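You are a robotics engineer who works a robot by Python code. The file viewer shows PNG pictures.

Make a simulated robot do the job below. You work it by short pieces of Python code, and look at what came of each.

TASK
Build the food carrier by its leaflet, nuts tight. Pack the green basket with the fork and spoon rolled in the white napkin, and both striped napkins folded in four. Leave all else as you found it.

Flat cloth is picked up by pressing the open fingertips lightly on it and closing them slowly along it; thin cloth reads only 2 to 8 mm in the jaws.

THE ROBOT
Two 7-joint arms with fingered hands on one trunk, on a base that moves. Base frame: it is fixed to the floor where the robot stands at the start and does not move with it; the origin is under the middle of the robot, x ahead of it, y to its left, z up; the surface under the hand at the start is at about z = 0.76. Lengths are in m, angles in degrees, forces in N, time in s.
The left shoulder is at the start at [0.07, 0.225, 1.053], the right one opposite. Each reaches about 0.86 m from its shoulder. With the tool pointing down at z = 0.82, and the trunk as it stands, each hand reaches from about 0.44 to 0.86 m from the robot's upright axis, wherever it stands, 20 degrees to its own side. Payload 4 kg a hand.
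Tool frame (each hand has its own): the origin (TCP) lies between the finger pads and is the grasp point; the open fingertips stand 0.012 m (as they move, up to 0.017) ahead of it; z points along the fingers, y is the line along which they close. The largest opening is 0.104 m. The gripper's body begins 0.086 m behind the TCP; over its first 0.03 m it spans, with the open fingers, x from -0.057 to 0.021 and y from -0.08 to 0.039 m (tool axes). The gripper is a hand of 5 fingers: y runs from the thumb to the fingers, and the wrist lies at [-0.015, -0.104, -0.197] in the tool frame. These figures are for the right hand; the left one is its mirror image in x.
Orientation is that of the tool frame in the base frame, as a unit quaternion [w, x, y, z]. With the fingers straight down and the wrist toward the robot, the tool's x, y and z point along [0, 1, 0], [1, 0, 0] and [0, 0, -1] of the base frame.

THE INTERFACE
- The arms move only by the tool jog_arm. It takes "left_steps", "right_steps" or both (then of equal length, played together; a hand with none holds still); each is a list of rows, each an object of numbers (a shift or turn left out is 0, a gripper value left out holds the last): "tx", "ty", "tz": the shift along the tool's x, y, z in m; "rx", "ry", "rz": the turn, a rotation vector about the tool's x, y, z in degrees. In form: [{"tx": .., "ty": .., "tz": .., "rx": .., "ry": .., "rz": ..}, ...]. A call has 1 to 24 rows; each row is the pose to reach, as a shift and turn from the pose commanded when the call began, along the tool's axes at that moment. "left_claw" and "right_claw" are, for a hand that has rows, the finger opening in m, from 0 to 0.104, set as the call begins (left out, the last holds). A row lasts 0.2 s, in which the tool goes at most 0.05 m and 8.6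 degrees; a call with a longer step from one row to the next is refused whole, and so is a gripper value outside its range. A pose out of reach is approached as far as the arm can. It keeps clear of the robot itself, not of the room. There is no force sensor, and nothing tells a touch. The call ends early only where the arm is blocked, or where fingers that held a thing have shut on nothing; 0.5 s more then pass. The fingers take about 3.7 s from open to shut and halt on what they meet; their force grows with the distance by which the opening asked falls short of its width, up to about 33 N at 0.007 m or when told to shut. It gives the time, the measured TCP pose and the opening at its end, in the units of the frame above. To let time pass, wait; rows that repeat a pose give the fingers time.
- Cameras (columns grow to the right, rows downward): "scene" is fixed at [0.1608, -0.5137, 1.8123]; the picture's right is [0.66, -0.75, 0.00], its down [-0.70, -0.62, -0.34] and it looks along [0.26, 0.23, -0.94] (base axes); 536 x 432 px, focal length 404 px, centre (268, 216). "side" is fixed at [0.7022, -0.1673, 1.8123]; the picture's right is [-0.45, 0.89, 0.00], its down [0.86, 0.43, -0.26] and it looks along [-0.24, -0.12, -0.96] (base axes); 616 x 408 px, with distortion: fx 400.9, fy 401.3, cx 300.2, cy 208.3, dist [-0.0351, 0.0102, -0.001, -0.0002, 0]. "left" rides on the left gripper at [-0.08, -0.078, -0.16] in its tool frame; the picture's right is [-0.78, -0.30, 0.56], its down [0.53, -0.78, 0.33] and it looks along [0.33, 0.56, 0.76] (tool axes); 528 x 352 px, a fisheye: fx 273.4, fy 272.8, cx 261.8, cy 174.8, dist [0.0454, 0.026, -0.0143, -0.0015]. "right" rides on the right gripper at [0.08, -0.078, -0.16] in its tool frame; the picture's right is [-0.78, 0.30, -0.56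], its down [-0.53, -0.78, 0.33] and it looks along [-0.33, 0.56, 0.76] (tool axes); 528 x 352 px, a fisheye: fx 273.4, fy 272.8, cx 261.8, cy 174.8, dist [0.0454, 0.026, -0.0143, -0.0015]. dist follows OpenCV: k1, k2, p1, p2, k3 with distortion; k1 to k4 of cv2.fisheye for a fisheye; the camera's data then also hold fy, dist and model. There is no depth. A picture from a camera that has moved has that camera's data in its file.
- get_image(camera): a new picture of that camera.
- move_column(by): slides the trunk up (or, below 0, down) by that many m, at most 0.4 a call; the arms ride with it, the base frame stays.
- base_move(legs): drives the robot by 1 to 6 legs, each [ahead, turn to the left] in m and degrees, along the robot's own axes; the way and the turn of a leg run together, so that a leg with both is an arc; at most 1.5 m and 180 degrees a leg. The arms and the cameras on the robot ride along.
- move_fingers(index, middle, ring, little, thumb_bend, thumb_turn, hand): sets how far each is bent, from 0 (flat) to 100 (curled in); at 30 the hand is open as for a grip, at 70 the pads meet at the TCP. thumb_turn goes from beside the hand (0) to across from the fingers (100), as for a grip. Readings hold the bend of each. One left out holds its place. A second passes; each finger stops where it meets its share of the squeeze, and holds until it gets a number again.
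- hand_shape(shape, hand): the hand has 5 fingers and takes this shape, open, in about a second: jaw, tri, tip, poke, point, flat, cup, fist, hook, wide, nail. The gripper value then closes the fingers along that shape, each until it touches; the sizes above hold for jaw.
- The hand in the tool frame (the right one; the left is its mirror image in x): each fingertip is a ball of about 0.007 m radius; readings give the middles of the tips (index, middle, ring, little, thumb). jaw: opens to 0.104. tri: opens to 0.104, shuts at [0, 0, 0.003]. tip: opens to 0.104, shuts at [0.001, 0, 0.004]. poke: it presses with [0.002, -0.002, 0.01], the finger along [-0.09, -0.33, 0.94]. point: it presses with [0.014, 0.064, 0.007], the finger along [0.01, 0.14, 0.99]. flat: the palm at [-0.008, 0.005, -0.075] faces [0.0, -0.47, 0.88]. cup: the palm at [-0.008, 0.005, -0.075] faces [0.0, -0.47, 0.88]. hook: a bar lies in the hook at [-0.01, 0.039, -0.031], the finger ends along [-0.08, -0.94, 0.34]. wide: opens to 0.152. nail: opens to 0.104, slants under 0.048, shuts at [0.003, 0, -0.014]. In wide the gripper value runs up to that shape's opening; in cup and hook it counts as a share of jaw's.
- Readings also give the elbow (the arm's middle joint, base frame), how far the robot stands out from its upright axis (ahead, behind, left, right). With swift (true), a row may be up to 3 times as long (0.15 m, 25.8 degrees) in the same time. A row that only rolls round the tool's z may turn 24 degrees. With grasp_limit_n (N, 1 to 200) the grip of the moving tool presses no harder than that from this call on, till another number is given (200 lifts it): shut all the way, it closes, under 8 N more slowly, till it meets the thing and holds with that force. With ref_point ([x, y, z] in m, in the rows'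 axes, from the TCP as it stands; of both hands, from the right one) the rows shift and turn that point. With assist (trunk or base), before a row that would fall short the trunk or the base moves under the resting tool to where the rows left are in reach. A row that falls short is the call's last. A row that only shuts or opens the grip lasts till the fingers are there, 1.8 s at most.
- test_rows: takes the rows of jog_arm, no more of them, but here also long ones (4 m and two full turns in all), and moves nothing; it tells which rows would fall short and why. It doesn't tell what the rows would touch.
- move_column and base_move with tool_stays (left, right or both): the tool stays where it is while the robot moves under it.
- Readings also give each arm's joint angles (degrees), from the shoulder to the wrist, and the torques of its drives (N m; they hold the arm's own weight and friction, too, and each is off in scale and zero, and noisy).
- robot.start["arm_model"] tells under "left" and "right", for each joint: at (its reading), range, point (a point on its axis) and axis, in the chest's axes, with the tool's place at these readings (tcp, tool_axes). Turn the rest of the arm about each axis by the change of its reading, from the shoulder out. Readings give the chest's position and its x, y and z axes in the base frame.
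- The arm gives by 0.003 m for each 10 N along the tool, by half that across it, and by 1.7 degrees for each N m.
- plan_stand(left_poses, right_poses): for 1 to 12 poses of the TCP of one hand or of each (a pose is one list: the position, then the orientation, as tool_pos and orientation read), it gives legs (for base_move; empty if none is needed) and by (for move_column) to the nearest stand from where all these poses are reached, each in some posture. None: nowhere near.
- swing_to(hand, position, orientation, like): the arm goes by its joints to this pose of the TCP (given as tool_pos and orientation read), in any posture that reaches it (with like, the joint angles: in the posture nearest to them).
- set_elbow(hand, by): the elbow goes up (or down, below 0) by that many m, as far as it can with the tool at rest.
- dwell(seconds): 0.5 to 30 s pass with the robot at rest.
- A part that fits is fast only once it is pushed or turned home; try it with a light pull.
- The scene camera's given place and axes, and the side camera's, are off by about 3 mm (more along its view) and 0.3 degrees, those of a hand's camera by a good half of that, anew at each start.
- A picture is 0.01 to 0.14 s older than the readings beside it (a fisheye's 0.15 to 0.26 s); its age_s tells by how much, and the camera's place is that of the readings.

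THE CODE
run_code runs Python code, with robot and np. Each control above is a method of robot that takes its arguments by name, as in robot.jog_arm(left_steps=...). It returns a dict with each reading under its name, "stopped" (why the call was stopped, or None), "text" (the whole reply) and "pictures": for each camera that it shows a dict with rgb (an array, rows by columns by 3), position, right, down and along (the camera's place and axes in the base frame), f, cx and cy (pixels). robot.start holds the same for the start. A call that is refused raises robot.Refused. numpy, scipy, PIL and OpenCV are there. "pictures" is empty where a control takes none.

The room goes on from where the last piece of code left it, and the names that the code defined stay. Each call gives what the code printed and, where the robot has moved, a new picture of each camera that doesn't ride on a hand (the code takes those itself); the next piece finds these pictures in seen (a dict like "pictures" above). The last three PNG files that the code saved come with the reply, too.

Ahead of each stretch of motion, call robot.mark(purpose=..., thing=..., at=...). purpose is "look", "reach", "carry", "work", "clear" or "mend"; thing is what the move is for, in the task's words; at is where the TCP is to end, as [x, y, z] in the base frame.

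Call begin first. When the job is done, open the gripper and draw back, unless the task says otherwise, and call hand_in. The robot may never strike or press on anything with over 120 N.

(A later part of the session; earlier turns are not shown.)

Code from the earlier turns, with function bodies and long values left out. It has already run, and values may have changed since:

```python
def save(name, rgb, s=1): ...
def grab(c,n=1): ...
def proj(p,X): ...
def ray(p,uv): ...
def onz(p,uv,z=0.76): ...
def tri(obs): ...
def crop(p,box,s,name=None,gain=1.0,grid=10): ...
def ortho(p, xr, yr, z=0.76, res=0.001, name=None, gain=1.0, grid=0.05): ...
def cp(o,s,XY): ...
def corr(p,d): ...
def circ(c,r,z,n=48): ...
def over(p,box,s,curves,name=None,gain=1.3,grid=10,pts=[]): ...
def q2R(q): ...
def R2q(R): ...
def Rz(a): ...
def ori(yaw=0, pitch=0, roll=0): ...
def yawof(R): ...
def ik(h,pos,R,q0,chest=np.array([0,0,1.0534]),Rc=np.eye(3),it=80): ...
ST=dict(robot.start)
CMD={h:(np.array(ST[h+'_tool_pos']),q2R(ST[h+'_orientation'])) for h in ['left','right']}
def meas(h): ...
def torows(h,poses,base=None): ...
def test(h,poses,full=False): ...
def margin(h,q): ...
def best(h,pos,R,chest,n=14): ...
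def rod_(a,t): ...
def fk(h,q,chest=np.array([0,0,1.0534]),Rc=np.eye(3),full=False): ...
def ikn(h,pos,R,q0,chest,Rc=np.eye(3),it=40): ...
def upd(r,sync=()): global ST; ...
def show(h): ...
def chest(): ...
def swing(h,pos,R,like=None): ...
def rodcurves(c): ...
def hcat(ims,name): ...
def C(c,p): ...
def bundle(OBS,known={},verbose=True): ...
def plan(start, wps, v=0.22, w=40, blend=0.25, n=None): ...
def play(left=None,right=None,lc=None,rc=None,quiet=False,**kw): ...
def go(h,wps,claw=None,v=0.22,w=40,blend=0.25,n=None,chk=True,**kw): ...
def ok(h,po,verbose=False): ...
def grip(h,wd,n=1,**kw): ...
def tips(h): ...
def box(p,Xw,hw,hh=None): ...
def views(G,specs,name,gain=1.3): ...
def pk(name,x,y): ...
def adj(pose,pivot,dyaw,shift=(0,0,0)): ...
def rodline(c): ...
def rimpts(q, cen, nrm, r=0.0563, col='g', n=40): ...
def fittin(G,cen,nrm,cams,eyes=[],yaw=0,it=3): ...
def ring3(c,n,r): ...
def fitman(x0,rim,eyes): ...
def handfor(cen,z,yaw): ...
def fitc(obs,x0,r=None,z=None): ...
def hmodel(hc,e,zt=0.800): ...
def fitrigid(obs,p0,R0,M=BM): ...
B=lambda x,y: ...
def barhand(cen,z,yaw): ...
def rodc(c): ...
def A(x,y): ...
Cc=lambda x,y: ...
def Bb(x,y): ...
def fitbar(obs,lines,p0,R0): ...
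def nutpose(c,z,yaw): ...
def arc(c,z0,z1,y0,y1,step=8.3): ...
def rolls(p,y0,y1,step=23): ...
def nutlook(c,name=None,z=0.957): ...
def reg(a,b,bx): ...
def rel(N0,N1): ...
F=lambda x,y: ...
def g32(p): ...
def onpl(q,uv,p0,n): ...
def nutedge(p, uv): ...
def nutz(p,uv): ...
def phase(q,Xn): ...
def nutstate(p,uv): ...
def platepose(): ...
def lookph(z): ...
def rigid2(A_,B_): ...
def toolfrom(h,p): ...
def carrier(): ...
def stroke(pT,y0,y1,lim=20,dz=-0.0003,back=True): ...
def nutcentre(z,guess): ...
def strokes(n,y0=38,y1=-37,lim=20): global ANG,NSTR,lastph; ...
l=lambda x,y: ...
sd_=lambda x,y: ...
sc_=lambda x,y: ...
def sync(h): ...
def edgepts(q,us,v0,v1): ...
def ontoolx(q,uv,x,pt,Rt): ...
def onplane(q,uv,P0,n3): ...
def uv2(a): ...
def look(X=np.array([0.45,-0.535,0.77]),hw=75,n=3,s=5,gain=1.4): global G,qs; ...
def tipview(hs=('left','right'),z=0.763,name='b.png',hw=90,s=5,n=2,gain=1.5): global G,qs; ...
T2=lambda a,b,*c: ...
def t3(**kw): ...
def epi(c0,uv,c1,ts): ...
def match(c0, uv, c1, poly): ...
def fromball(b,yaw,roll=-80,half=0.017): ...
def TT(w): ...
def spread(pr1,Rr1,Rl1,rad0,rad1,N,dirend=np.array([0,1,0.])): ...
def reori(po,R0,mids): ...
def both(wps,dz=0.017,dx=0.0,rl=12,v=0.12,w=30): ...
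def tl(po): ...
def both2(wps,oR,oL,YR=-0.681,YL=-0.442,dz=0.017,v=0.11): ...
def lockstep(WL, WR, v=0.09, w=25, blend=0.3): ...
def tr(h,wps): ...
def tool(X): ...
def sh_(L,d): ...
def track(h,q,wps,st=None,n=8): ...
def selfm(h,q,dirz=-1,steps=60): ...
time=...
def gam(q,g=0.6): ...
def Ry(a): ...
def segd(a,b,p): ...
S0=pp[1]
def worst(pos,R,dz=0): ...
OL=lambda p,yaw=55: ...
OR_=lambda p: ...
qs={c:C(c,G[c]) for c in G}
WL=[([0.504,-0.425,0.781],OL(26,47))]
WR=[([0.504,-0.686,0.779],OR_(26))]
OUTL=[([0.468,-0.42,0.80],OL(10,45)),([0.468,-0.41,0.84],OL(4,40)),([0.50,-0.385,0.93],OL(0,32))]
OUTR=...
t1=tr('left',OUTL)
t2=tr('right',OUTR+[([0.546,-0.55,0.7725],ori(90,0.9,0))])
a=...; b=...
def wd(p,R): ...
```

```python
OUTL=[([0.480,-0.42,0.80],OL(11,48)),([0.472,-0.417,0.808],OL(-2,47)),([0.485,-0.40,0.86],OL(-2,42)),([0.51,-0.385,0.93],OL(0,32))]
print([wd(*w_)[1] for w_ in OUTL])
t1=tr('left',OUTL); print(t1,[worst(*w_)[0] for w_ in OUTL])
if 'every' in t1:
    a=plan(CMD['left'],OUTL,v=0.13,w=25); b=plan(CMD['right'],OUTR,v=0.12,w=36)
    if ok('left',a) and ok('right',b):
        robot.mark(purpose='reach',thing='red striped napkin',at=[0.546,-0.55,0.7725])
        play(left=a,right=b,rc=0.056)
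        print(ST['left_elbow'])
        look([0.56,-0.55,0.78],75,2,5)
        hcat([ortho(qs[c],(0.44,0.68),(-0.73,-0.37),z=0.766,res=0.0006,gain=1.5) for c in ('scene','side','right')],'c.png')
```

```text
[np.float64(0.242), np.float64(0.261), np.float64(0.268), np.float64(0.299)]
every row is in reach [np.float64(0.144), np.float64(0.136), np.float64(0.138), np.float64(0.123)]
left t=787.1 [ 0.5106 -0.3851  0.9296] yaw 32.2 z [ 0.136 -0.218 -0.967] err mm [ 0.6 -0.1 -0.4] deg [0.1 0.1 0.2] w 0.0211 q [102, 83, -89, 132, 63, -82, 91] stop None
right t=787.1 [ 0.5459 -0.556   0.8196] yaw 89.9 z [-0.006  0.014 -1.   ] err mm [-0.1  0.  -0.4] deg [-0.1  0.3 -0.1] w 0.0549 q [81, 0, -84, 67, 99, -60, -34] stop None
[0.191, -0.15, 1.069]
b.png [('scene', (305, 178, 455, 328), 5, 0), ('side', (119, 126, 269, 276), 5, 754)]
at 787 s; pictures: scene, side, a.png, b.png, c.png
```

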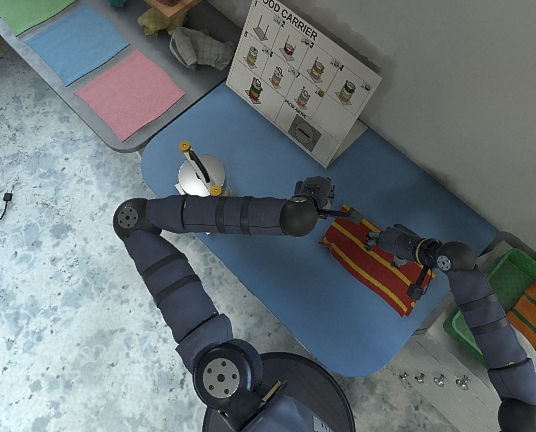

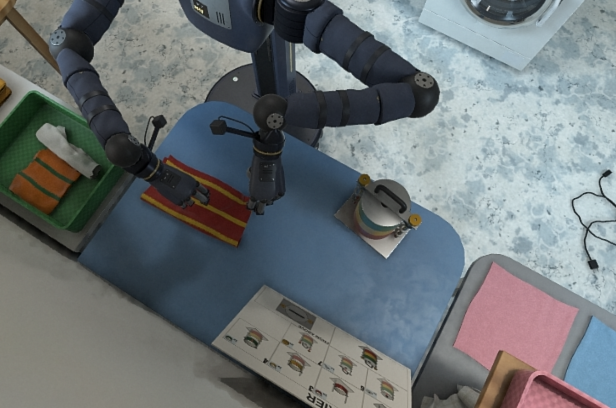

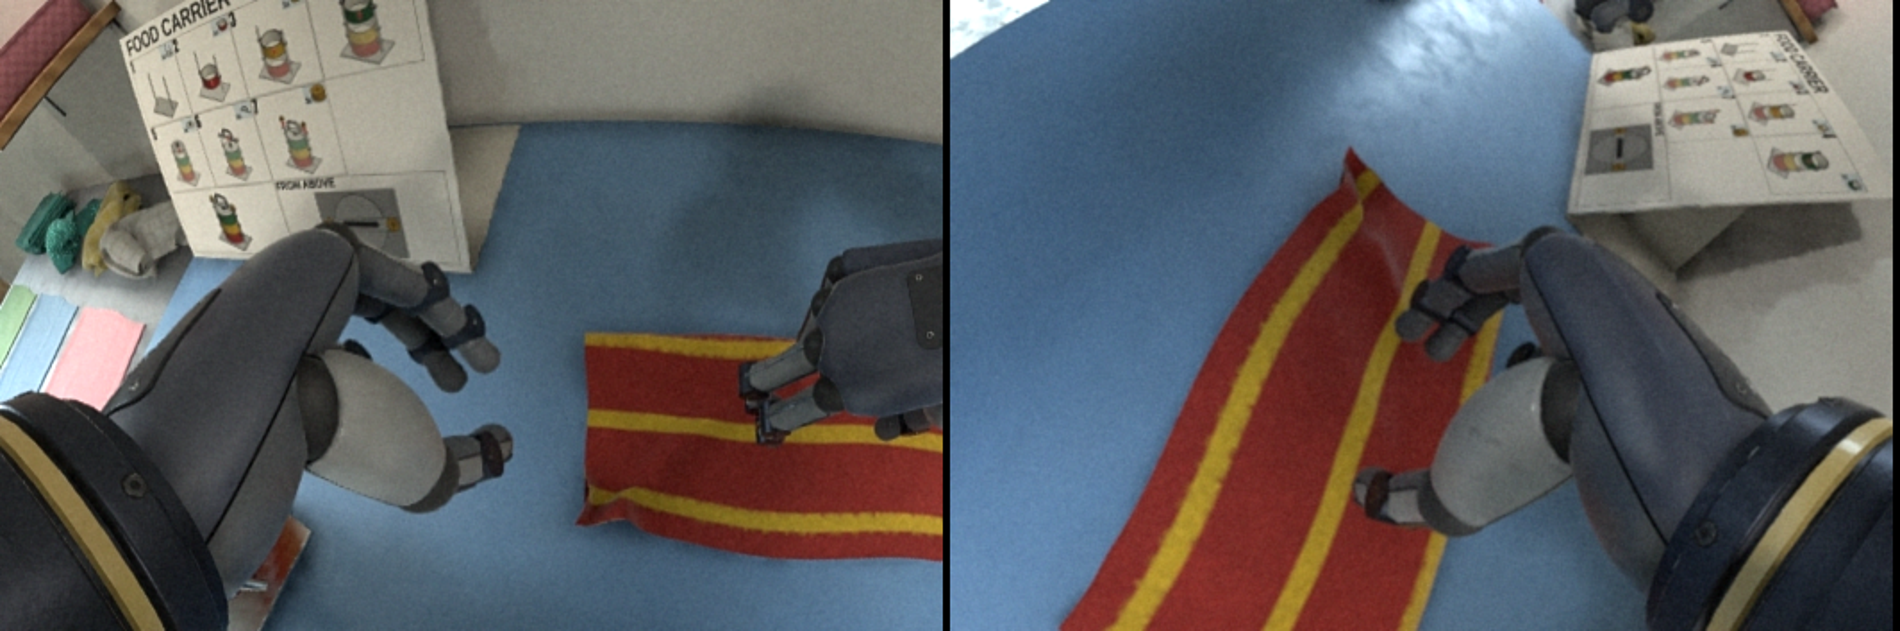

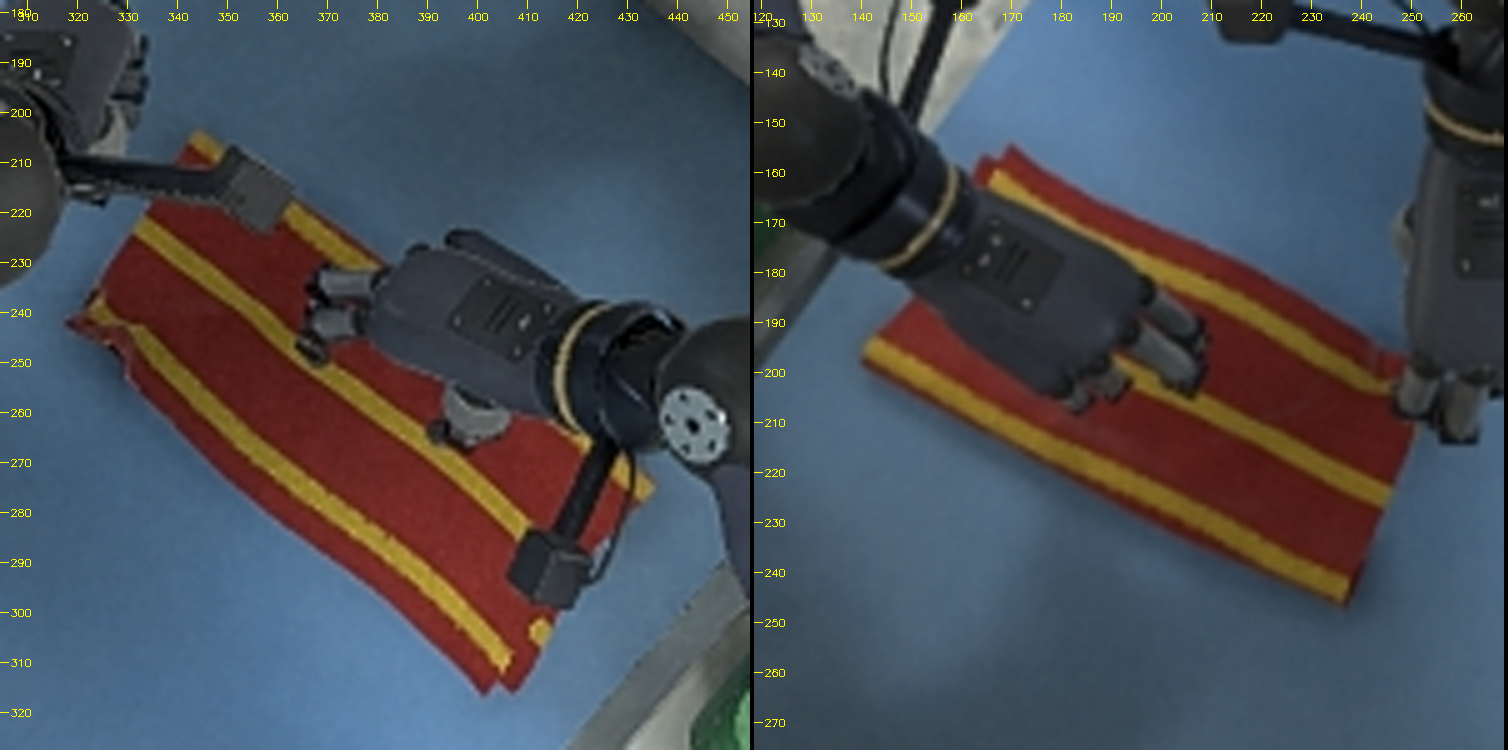

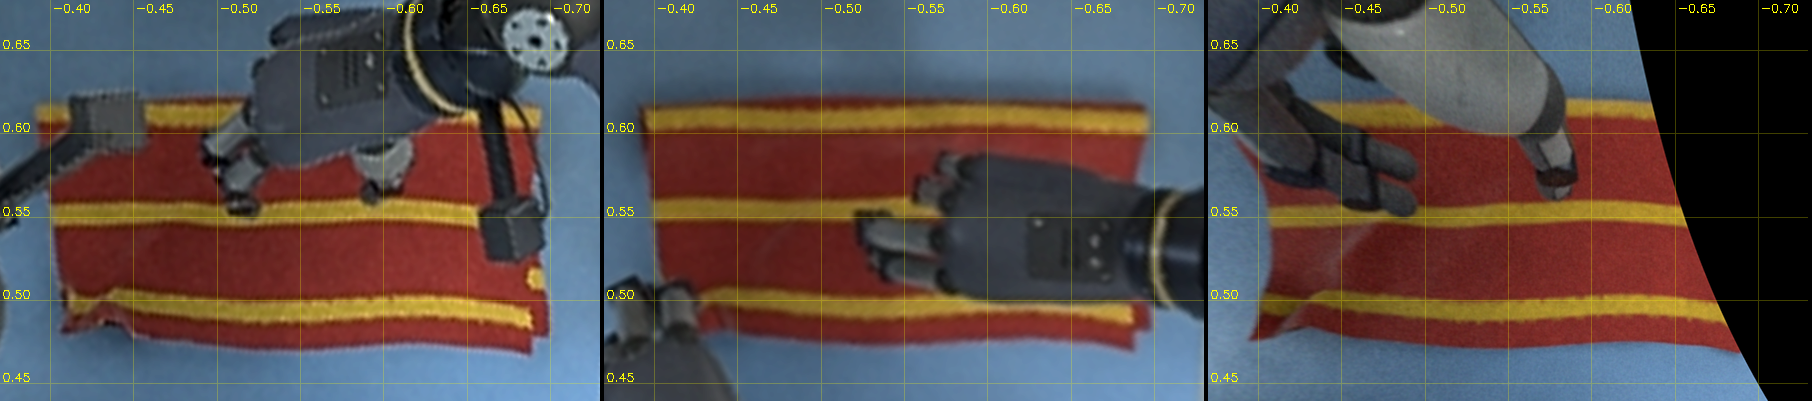

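```python
RC=ori(90,0.9,0)
robot.mark(purpose='reach',thing='red striped napkin',at=[0.546,-0.5455,0.7725])
go('right',[([0.546,-0.5455,0.79],RC,0.07),([0.546,-0.5455,0.7725],RC,0.03)])
print(np.round(tips('right')[[0,1,4]],4))
robot.mark(purpose='work',thing='red striped napkin',at=[0.546,-0.5355,0.7725])
play(right=[(np.array([0.546,-0.5455+0.010*(k+1)/11,0.7725]),RC) for k in range(11)],rc=0.0,grasp_limit_n=4)
print(np.round(ST['right_fingertips'],4))
look([0.55,-0.545,0.78],75,2,5)
hcat([ortho(qs[c],(0.44,0.68),(-0.73,-0.37),z=0.766,res=0.0006,gain=1.5) for c in ('scene','side','left')],'c.png')
```

```text
right t=788.9 [ 0.5468 -0.5457  0.7731] yaw 89.9 z [-0.002  0.018 -1.   ] err mm [ 0.8 -0.2  0.6] deg [ 0.1  0.1 -0.1] w 0.0551 q [77, -2, -86, 63, 98, -56, -37] stop None
[[ 0.5384 -0.5109  0.7696]
 [ 0.5556 -0.5102  0.7695]
 [ 0.5465 -0.5814  0.7693]]
right t=793.3 [ 0.5465 -0.5367  0.7742] yaw 89.9 z [ 0.     0.014 -1.   ] err mm [ 0.5 -1.2  1.7] deg [-0.1  0.  -0.1] w 0.0 q [77, -4, -86, 62, 98, -56, -36] stop None
[[ 0.0092  0.0016  0.0046]
 [-0.0092  0.0012  0.005 ]
 [-0.0243 -0.0059 -0.0616]
 [-0.0368 -0.0072 -0.0675]
 [-0.0004 -0.0144  0.0033]]
b.png [('scene', (301, 180, 451, 330), 5, 0), ('side', (123, 124, 273, 274), 5, 754)]
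at 793 s; pictures: scene, side, a.png, b.png, c.png
```

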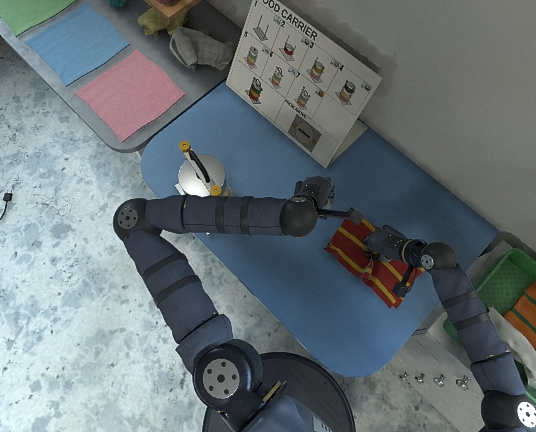

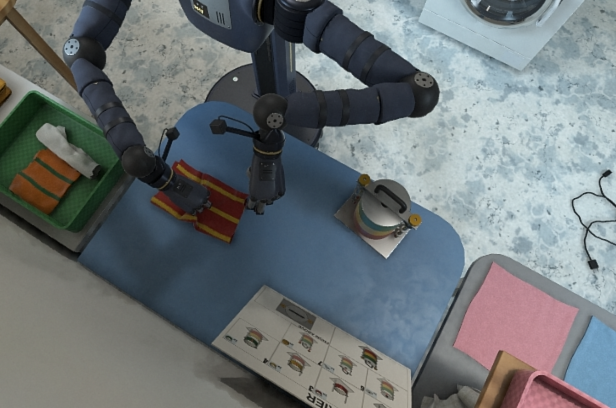

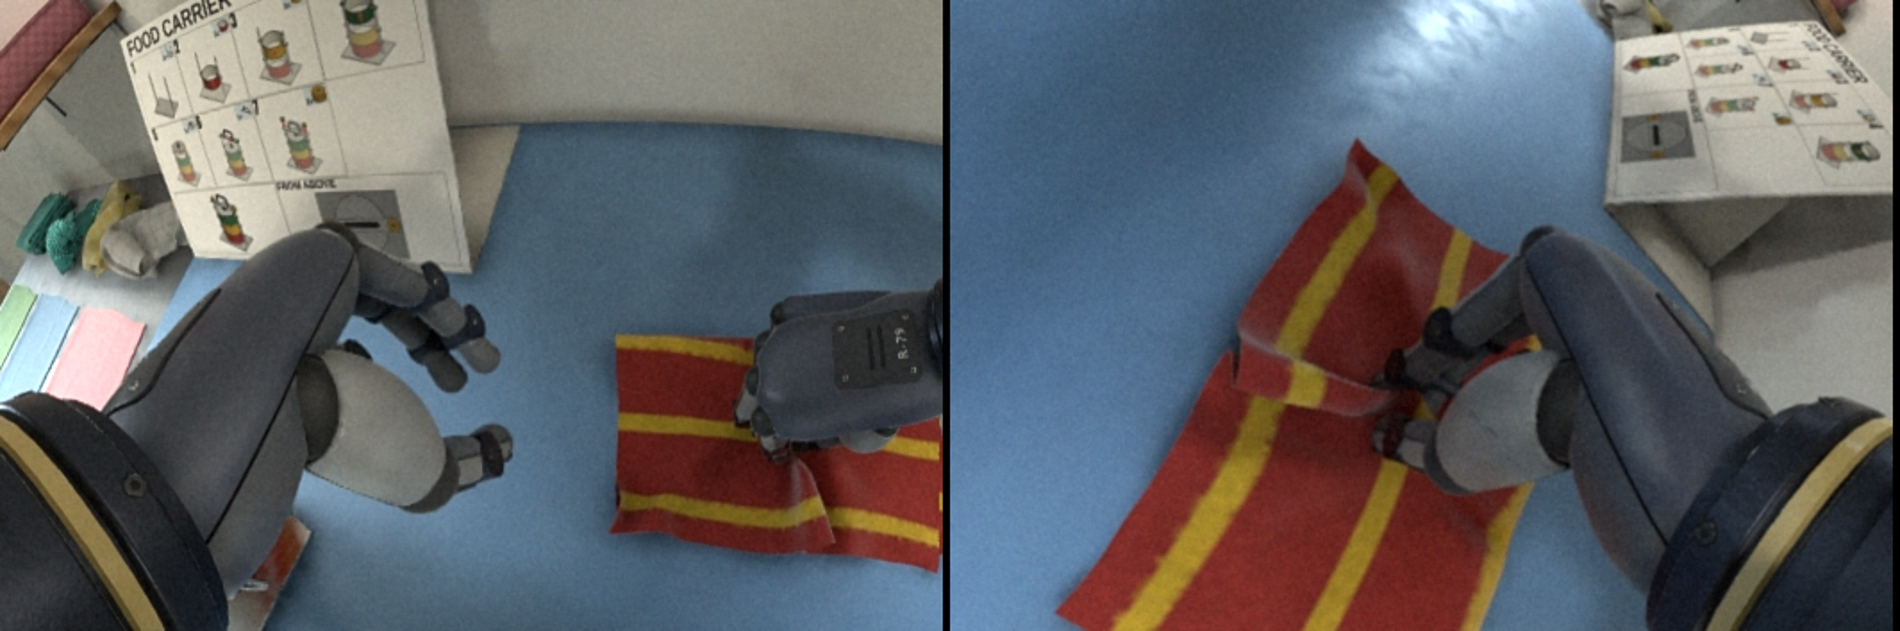

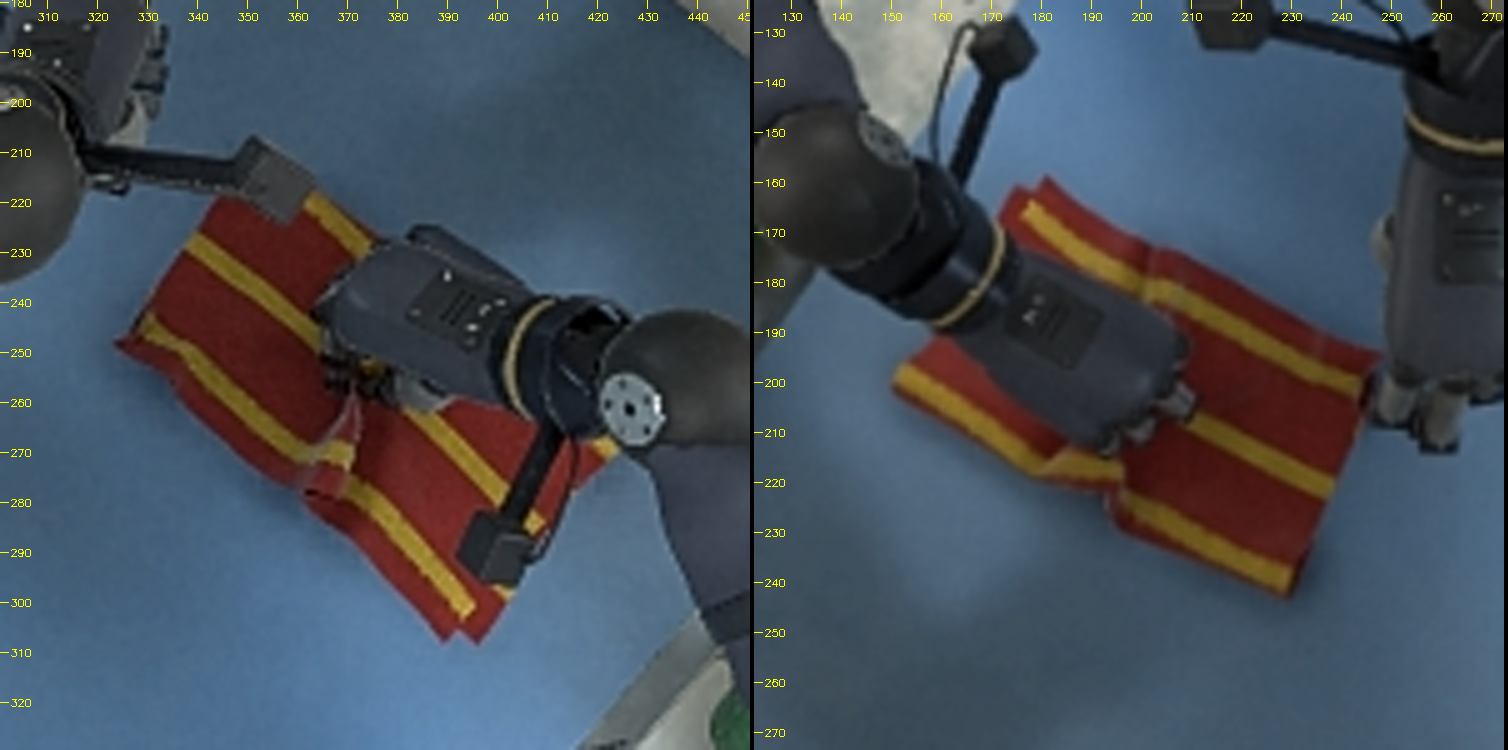

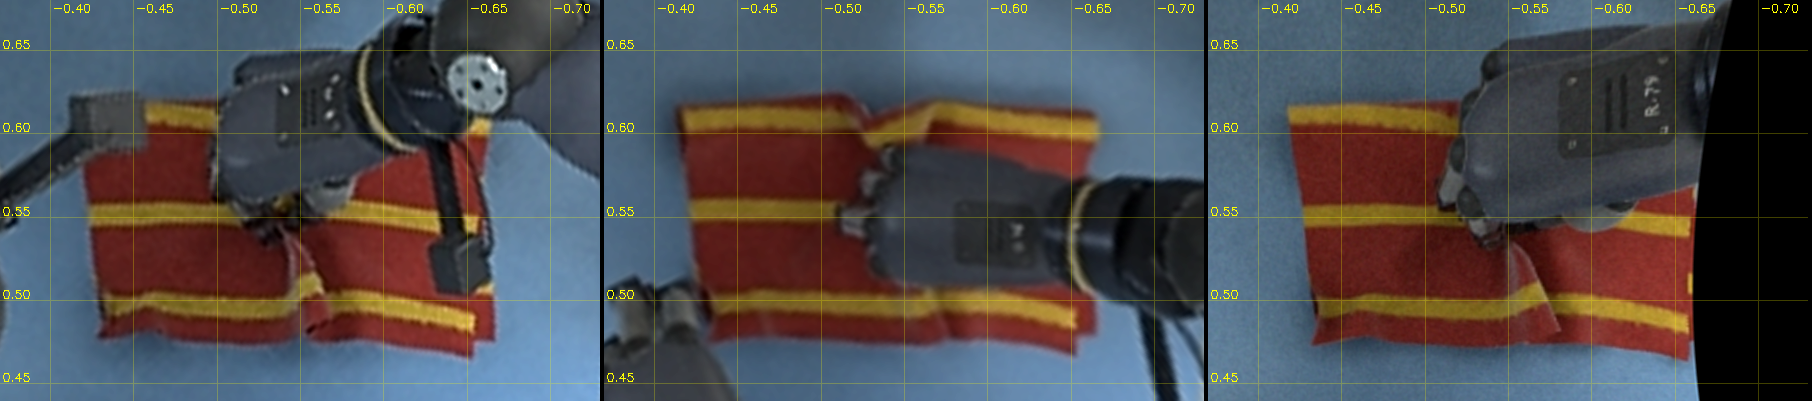

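```python
robot.mark(purpose='carry',thing='red striped napkin',at=[0.58,-0.60,0.99])
p=CMD['right'][0]
play(right=[(p+[0,0,0.001],RC)]*2,rc=0.0,grasp_limit_n=14,quiet=True)
go('right',[([0.546,-0.537,0.80],RC,0.04),([0.548,-0.543,0.92],RC,0.10),([0.58,-0.60,0.99],ori(88,0,0),0.10)],blend=0.4)
print(np.round(ST['right_fingertips'],4))
time.sleep(1.5)
look([0.58,-0.60,0.92],65,2,6)
def iswp(v):
    try: return isinstance(v,list) and 1<len(v)<12 and len(v[0][0])==3 and np.shape(v[0][1])==(3,3) and min(w_[0][1] for w_ in v)<-0.95
    except Exception: return False
for k,v in list(globals().items()):
    if iswp(v):
        print(k,[(np.round(w_[0],3).tolist(),np.round(w_[1][:,2],2).tolist()) for w_ in v])
```

```text
right t=798.1 [ 0.581  -0.6005  0.9893] yaw 88.1 z [-0.002 -0.004 -1.   ] err mm [ 1.  -0.5 -0.7] deg [-0.2  0.1  0.1] w 0.0 q [99, 1, -80, 58, 113, -74, -36] stop None
[[ 0.0098 -0.0002  0.003 ]
 [-0.0124 -0.0008  0.0037]
 [-0.0238 -0.0042 -0.0656]
 [-0.0369 -0.0059 -0.0714]
 [ 0.0001 -0.0113  0.0043]]
b.png [('scene', (353, 180, 483, 310), 6, 0), ('side', (92, 118, 222, 248), 6, 784)]
wps [([0.51, -0.563, 0.812], [0.0, 0.02, -1.0]), ([0.51, -0.563, 0.772], [0.0, 0.02, -1.0]), ([0.51, -0.563, 0.972], [0.0, 0.02, -1.0]), ([0.56, -0.72, 0.98], [0.08, 0.04, -1.0]), ([0.62, -0.88, 0.98], [0.16, -0.01, -0.99]), ([0.68, -1.03, 0.97], [0.17, -0.1, -0.98]), ([0.678, -1.08, 0.89], [0.17, -0.02, -0.98]), ([0.684, -1.02, 0.83], [0.16, -0.19, -0.97]), ([0.688, -0.975, 0.787], [0.14, -0.43, -0.89]), ([0.69, -0.93, 0.8], [0.14, -0.43, -0.89]), ([0.66, -0.9, 0.92], [0.22, -0.22, -0.95])]
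CAR [([0.668, -1.015, 0.965], [0.0, 0.0, -1.0]), ([0.668, -1.01, 0.968], [-0.03, -0.12, -0.99]), ([0.668, -1.035, 0.935], [0.16, -0.41, -0.9])]
UP [([0.688, -0.985, 0.87], [0.04, -0.5, -0.86]), ([0.686, -1.03, 0.93], [0.06, -0.35, -0.94]), ([0.683, -1.08, 0.928], [0.11, -0.35, -0.93])]
at 799 s; pictures: scene, side, a.png, b.png
```

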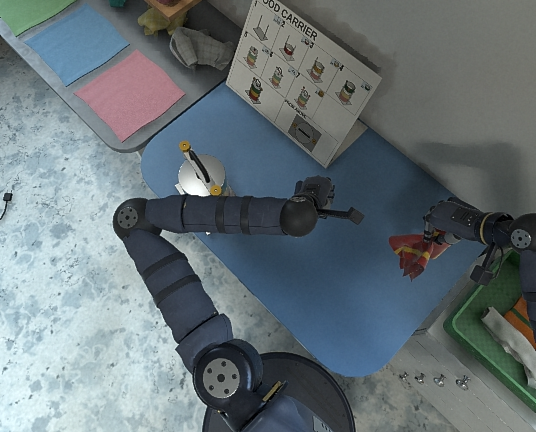

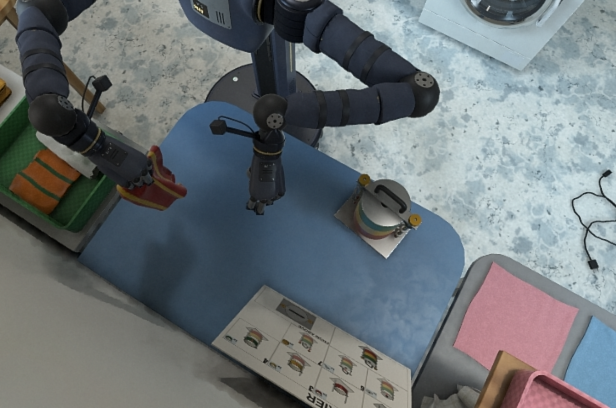

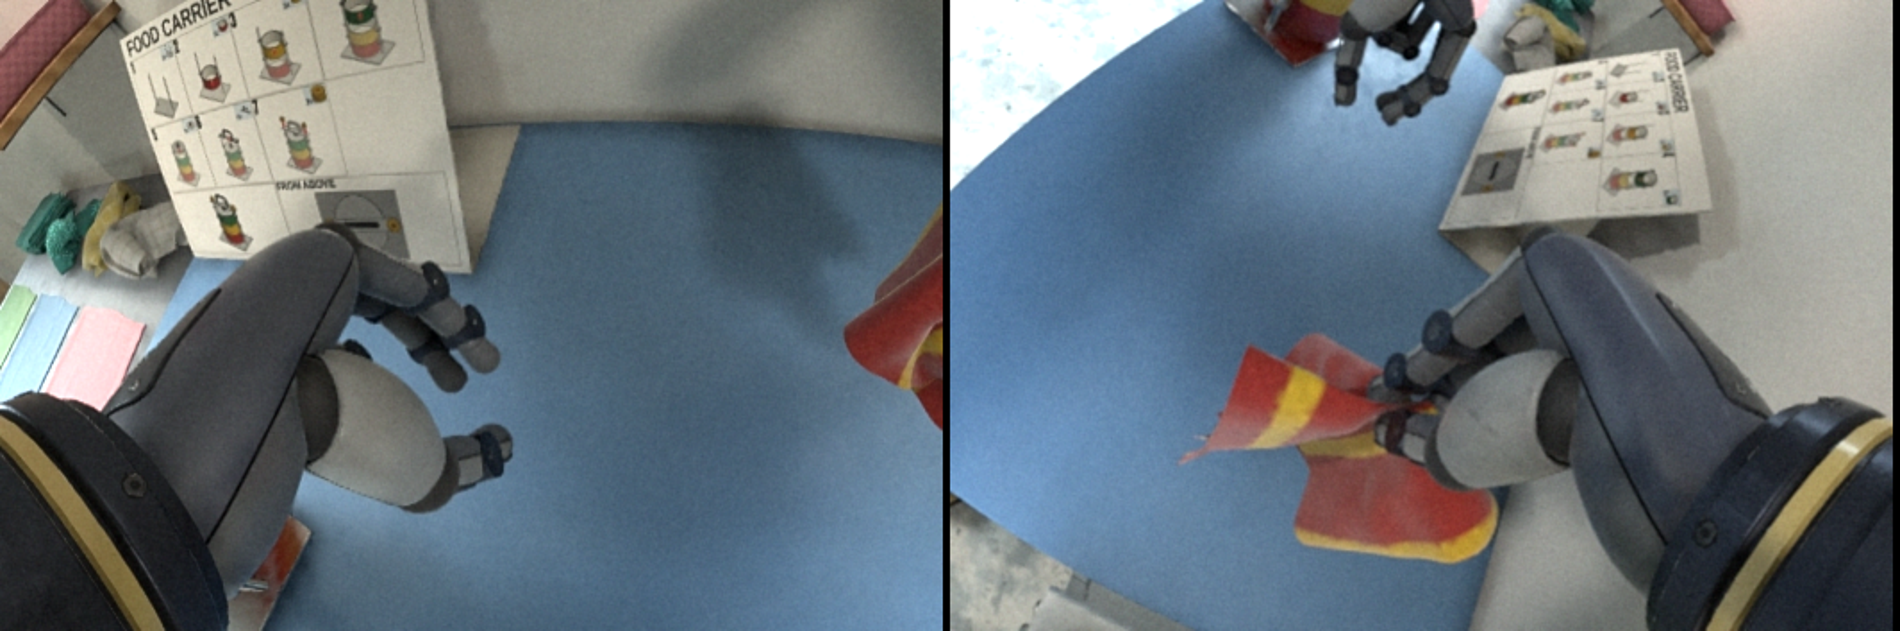

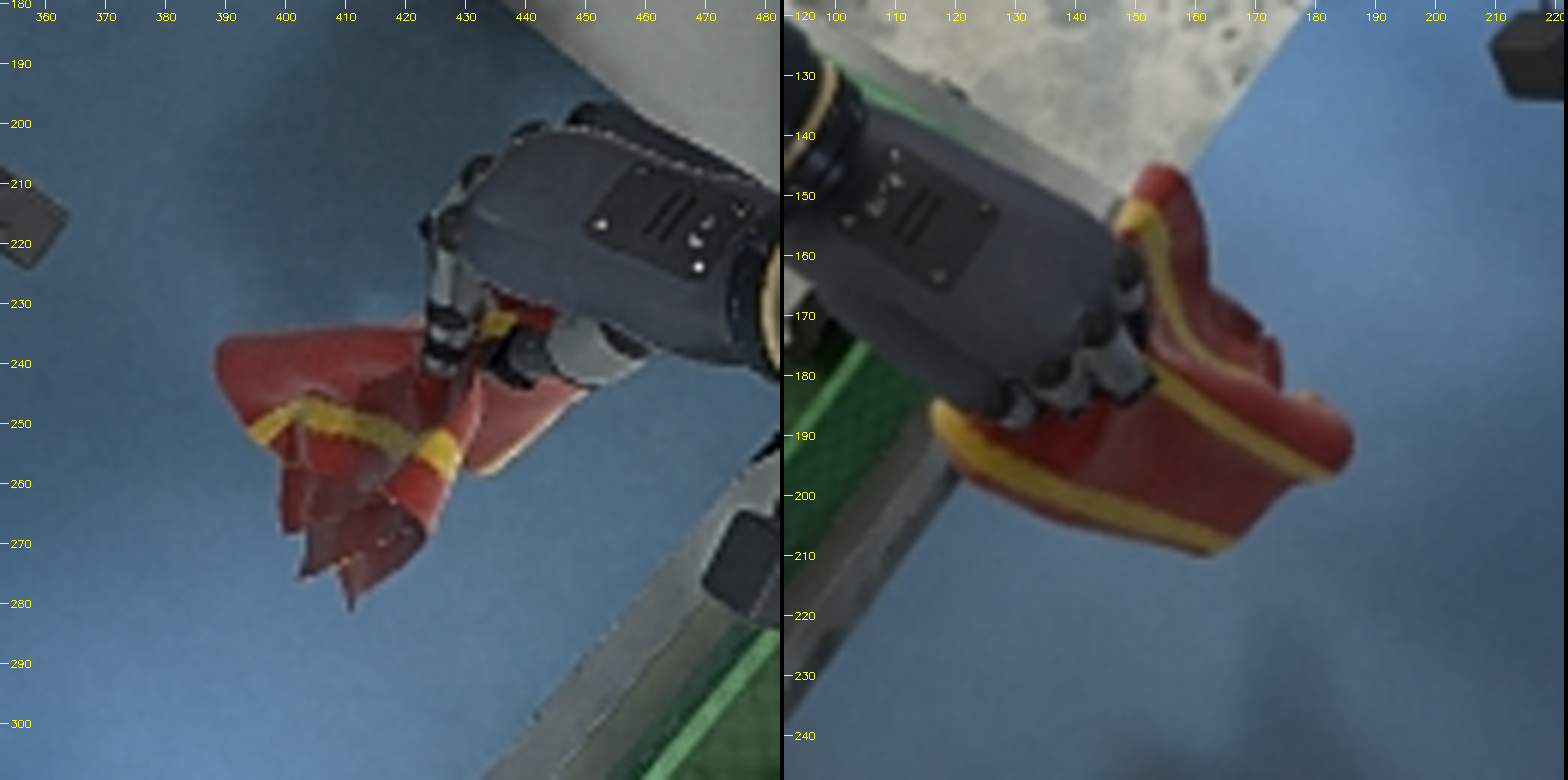

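```python
G={c:grab(c,4) for c in ['right','left','side','scene']}; qs={c:C(c,G[c]) for c in G}
crop(gam(qs['right'],0.8),(115,170,325,325),8,'a.png',gain=1.4)
hcat([crop(gam(qs['scene'],0.7),(380,220,460,290),12,None,gain=1.4),crop(gam(qs['side'],0.7),(110,135,195,220),11,None,gain=1.4)],'b.png')
crop(gam(qs['left'],0.8),(450,100,528,260),6,'c.png',gain=1.4)
```

```text
at 799 s; pictures: a.png, b.png, c.png
```

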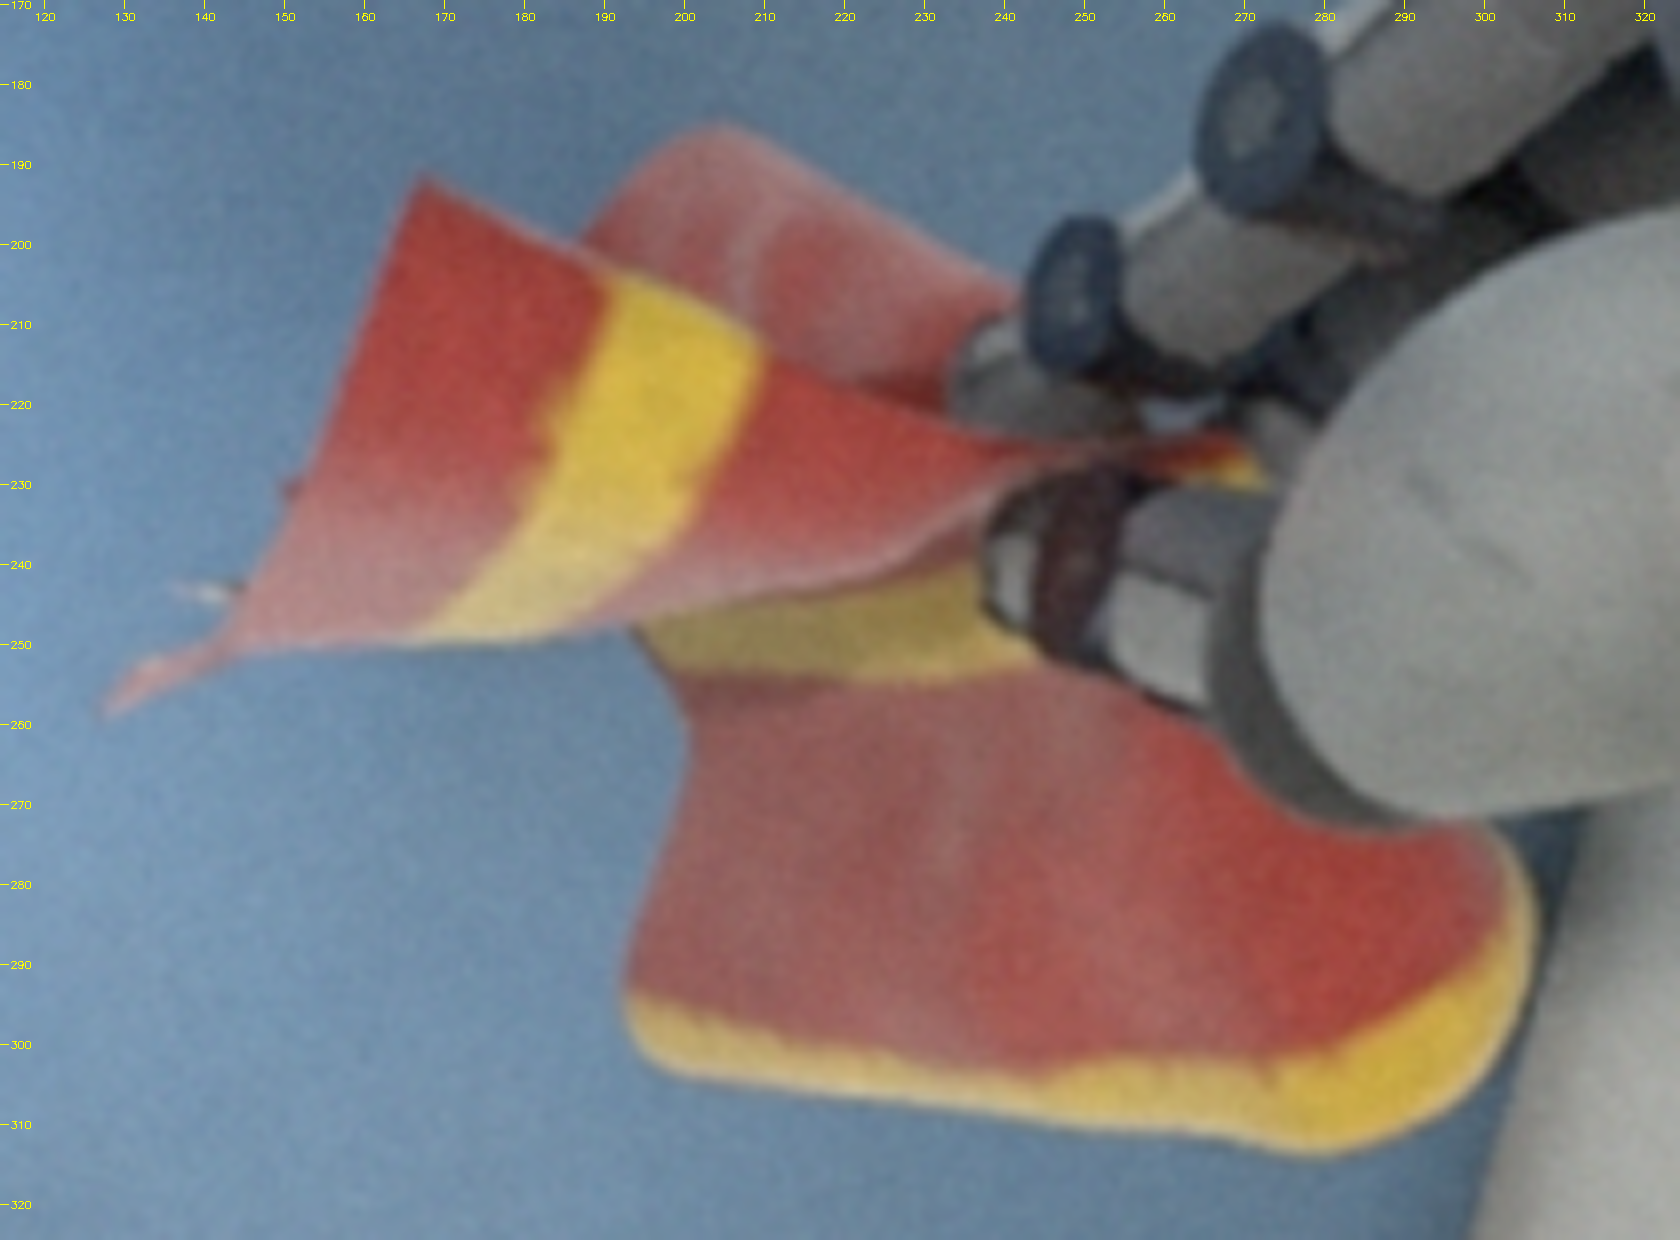

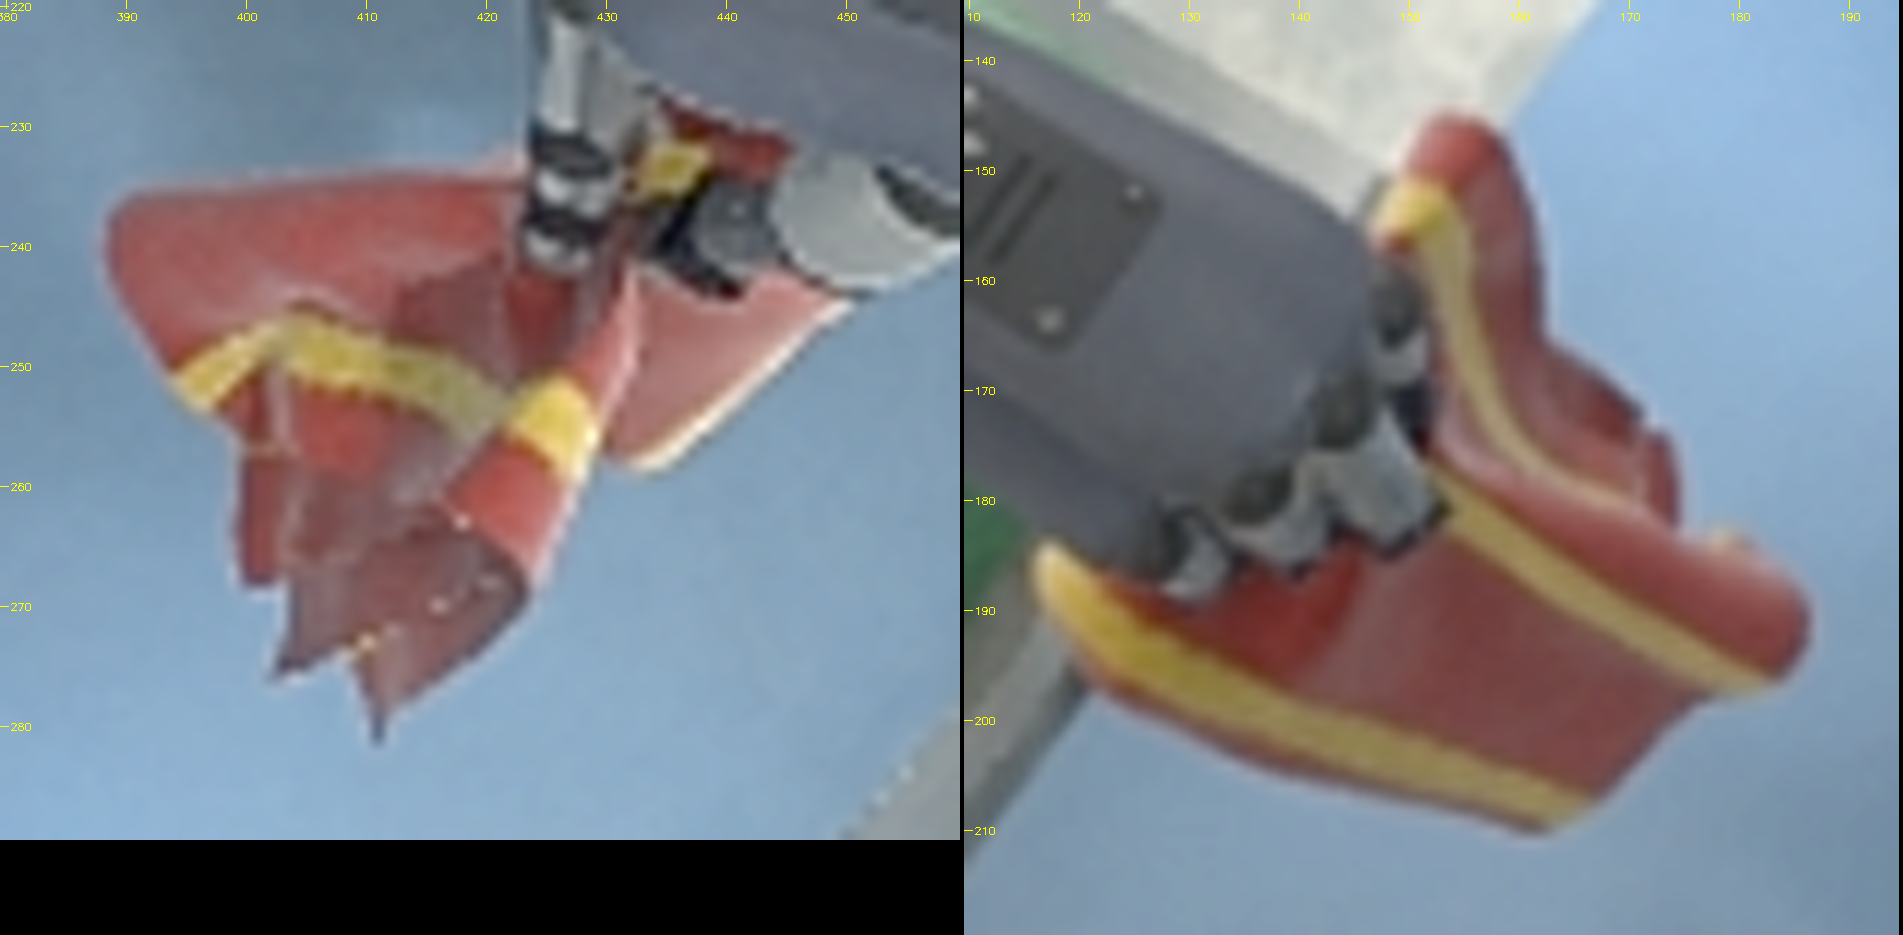

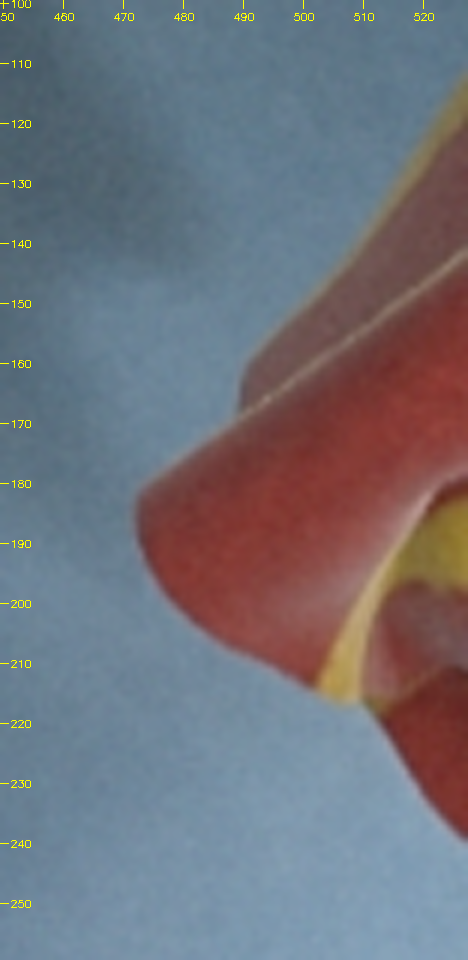

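```python
p0=meas('right')[0]
for nm,kw in [('near1',dict(right=(127,258.5),scene=(411,281.5))),('near2',dict(right=(136,243),scene=(402,276))),('near3',dict(right=(150,230),scene=(400,268))),
              ('ridge',dict(right=(204,185),scene=(388.5,238),side=(186,192),left=(472,185))),('farT',dict(right=(193,297),scene=(432,258))),('farF',dict(side=(162,210),left=(490,161))),
              ('neartop',dict(right=(167,192),scene=(416,261))),('fartop',dict(right=(305,285),side=(117,186)))]:
    P,e=t3(**kw); print(nm,np.round((np.array(P)-p0)*1000),e)
for ro in (-6,-10,-14):
  for y0 in (-1.03,-1.05):
    W=[([0.64,-0.80,1.0],ori(86,0,ro/2)),([0.68,-0.97,0.985],ori(85,-3,ro)),([0.686,y0,0.935],ori(85,-5,ro)),([0.69,y0+0.05,0.905],ori(85,-10,ro)),([0.692,-0.94,0.855],ori(85,-25,-6)),([0.694,-0.895,0.806],ori(85,-39,-4))]
    print(ro,y0,tr('right',W)[:140])
```

```text
near1 [ -58.  -42. -131.] [0.06, 0.03]
near2 [ -55.  -21. -148.] [0.18, 0.08]
near3 [ -49.   -4. -130.] [0.41, 0.18]
ridge [-18.  60. -99.] [4.17, 0.5, 0.48, 5.96]
farT [  28.  -50. -142.] [0.48, 0.22]
farF [  43.   12. -152.] [0.75, 1.65]
neartop [-65.  -8.  -1.] [0.1, 0.03]
fartop [ 52. -30.  12.] [5.63, 2.08]
-6 -1.03 every row is in reach
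-6 -1.05 right hand would fall short: row 3 (row 3: the arm is stretched; short by 0.023 m and 0.0 degrees; another posture of the arm reaches the la
-10 -1.03 every row is in reach
-10 -1.05 every row is in reach
-14 -1.03 every row is in reach
-14 -1.05 every row is in reach
at 799 s; pictures: scene, side
```

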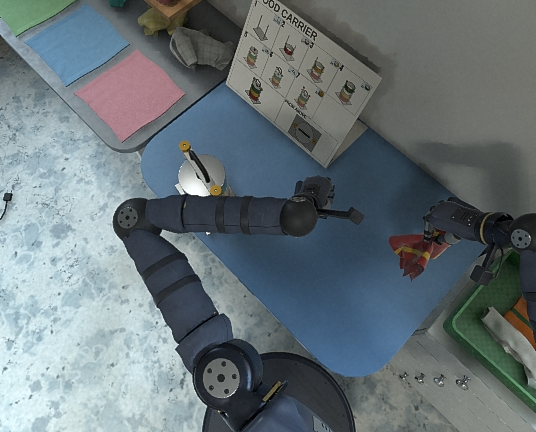

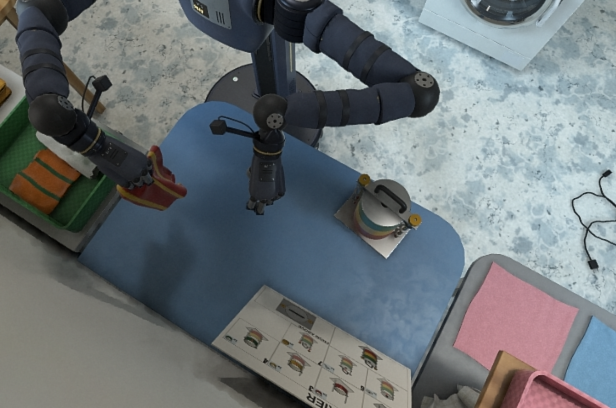

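```python
CAR=[([0.63,-0.76,1.01],ori(86,-4,-3)),([0.672,-0.92,1.0],ori(85,-12,-6)),([0.68,-1.03,0.965],ori(85,-20,-7),0.1),([0.683,-1.078,0.945],ori(85,-21,-7),0.06)]
LAY2=[([0.684,-1.07,0.92],ori(85,-22,-7)),([0.686,-1.02,0.90],ori(85,-25,-6)),([0.689,-0.97,0.875],ori(85,-28,-5)),([0.692,-0.925,0.838],ori(85,-31,-4)),([0.695,-0.89,0.806],ori(85,-33,-4))]
t1=tr('right',CAR+LAY2); print(t1)
if 'every' in t1:
    robot.mark(purpose='carry',thing='red striped napkin',at=[0.695,-0.89,0.806])
    go('right',CAR,v=0.17,blend=0.5)
    time.sleep(2)
    look([0.69,-1.0,0.85],75,2,5)
    crop(gam(qs['right'],0.8),(100,150,340,352),7,'c.png',gain=1.4)
```

```text
every row is in reach
right t=803.7 [ 0.6828 -1.0778  0.945 ] yaw 85.0 z [ 0.09  -0.368 -0.925] err mm [-0.2  0.2  0. ] deg [-0.2  0.  -0. ] w 0.0 q [100, 20, -84, 15, 100, -96, -95] stop None
b.png [('scene', (386, 255, 536, 405), 5, 0), ('side', (0, 88, 150, 238), 5, 754)]
at 804 s; pictures: scene, side, a.png, b.png, c.png
```

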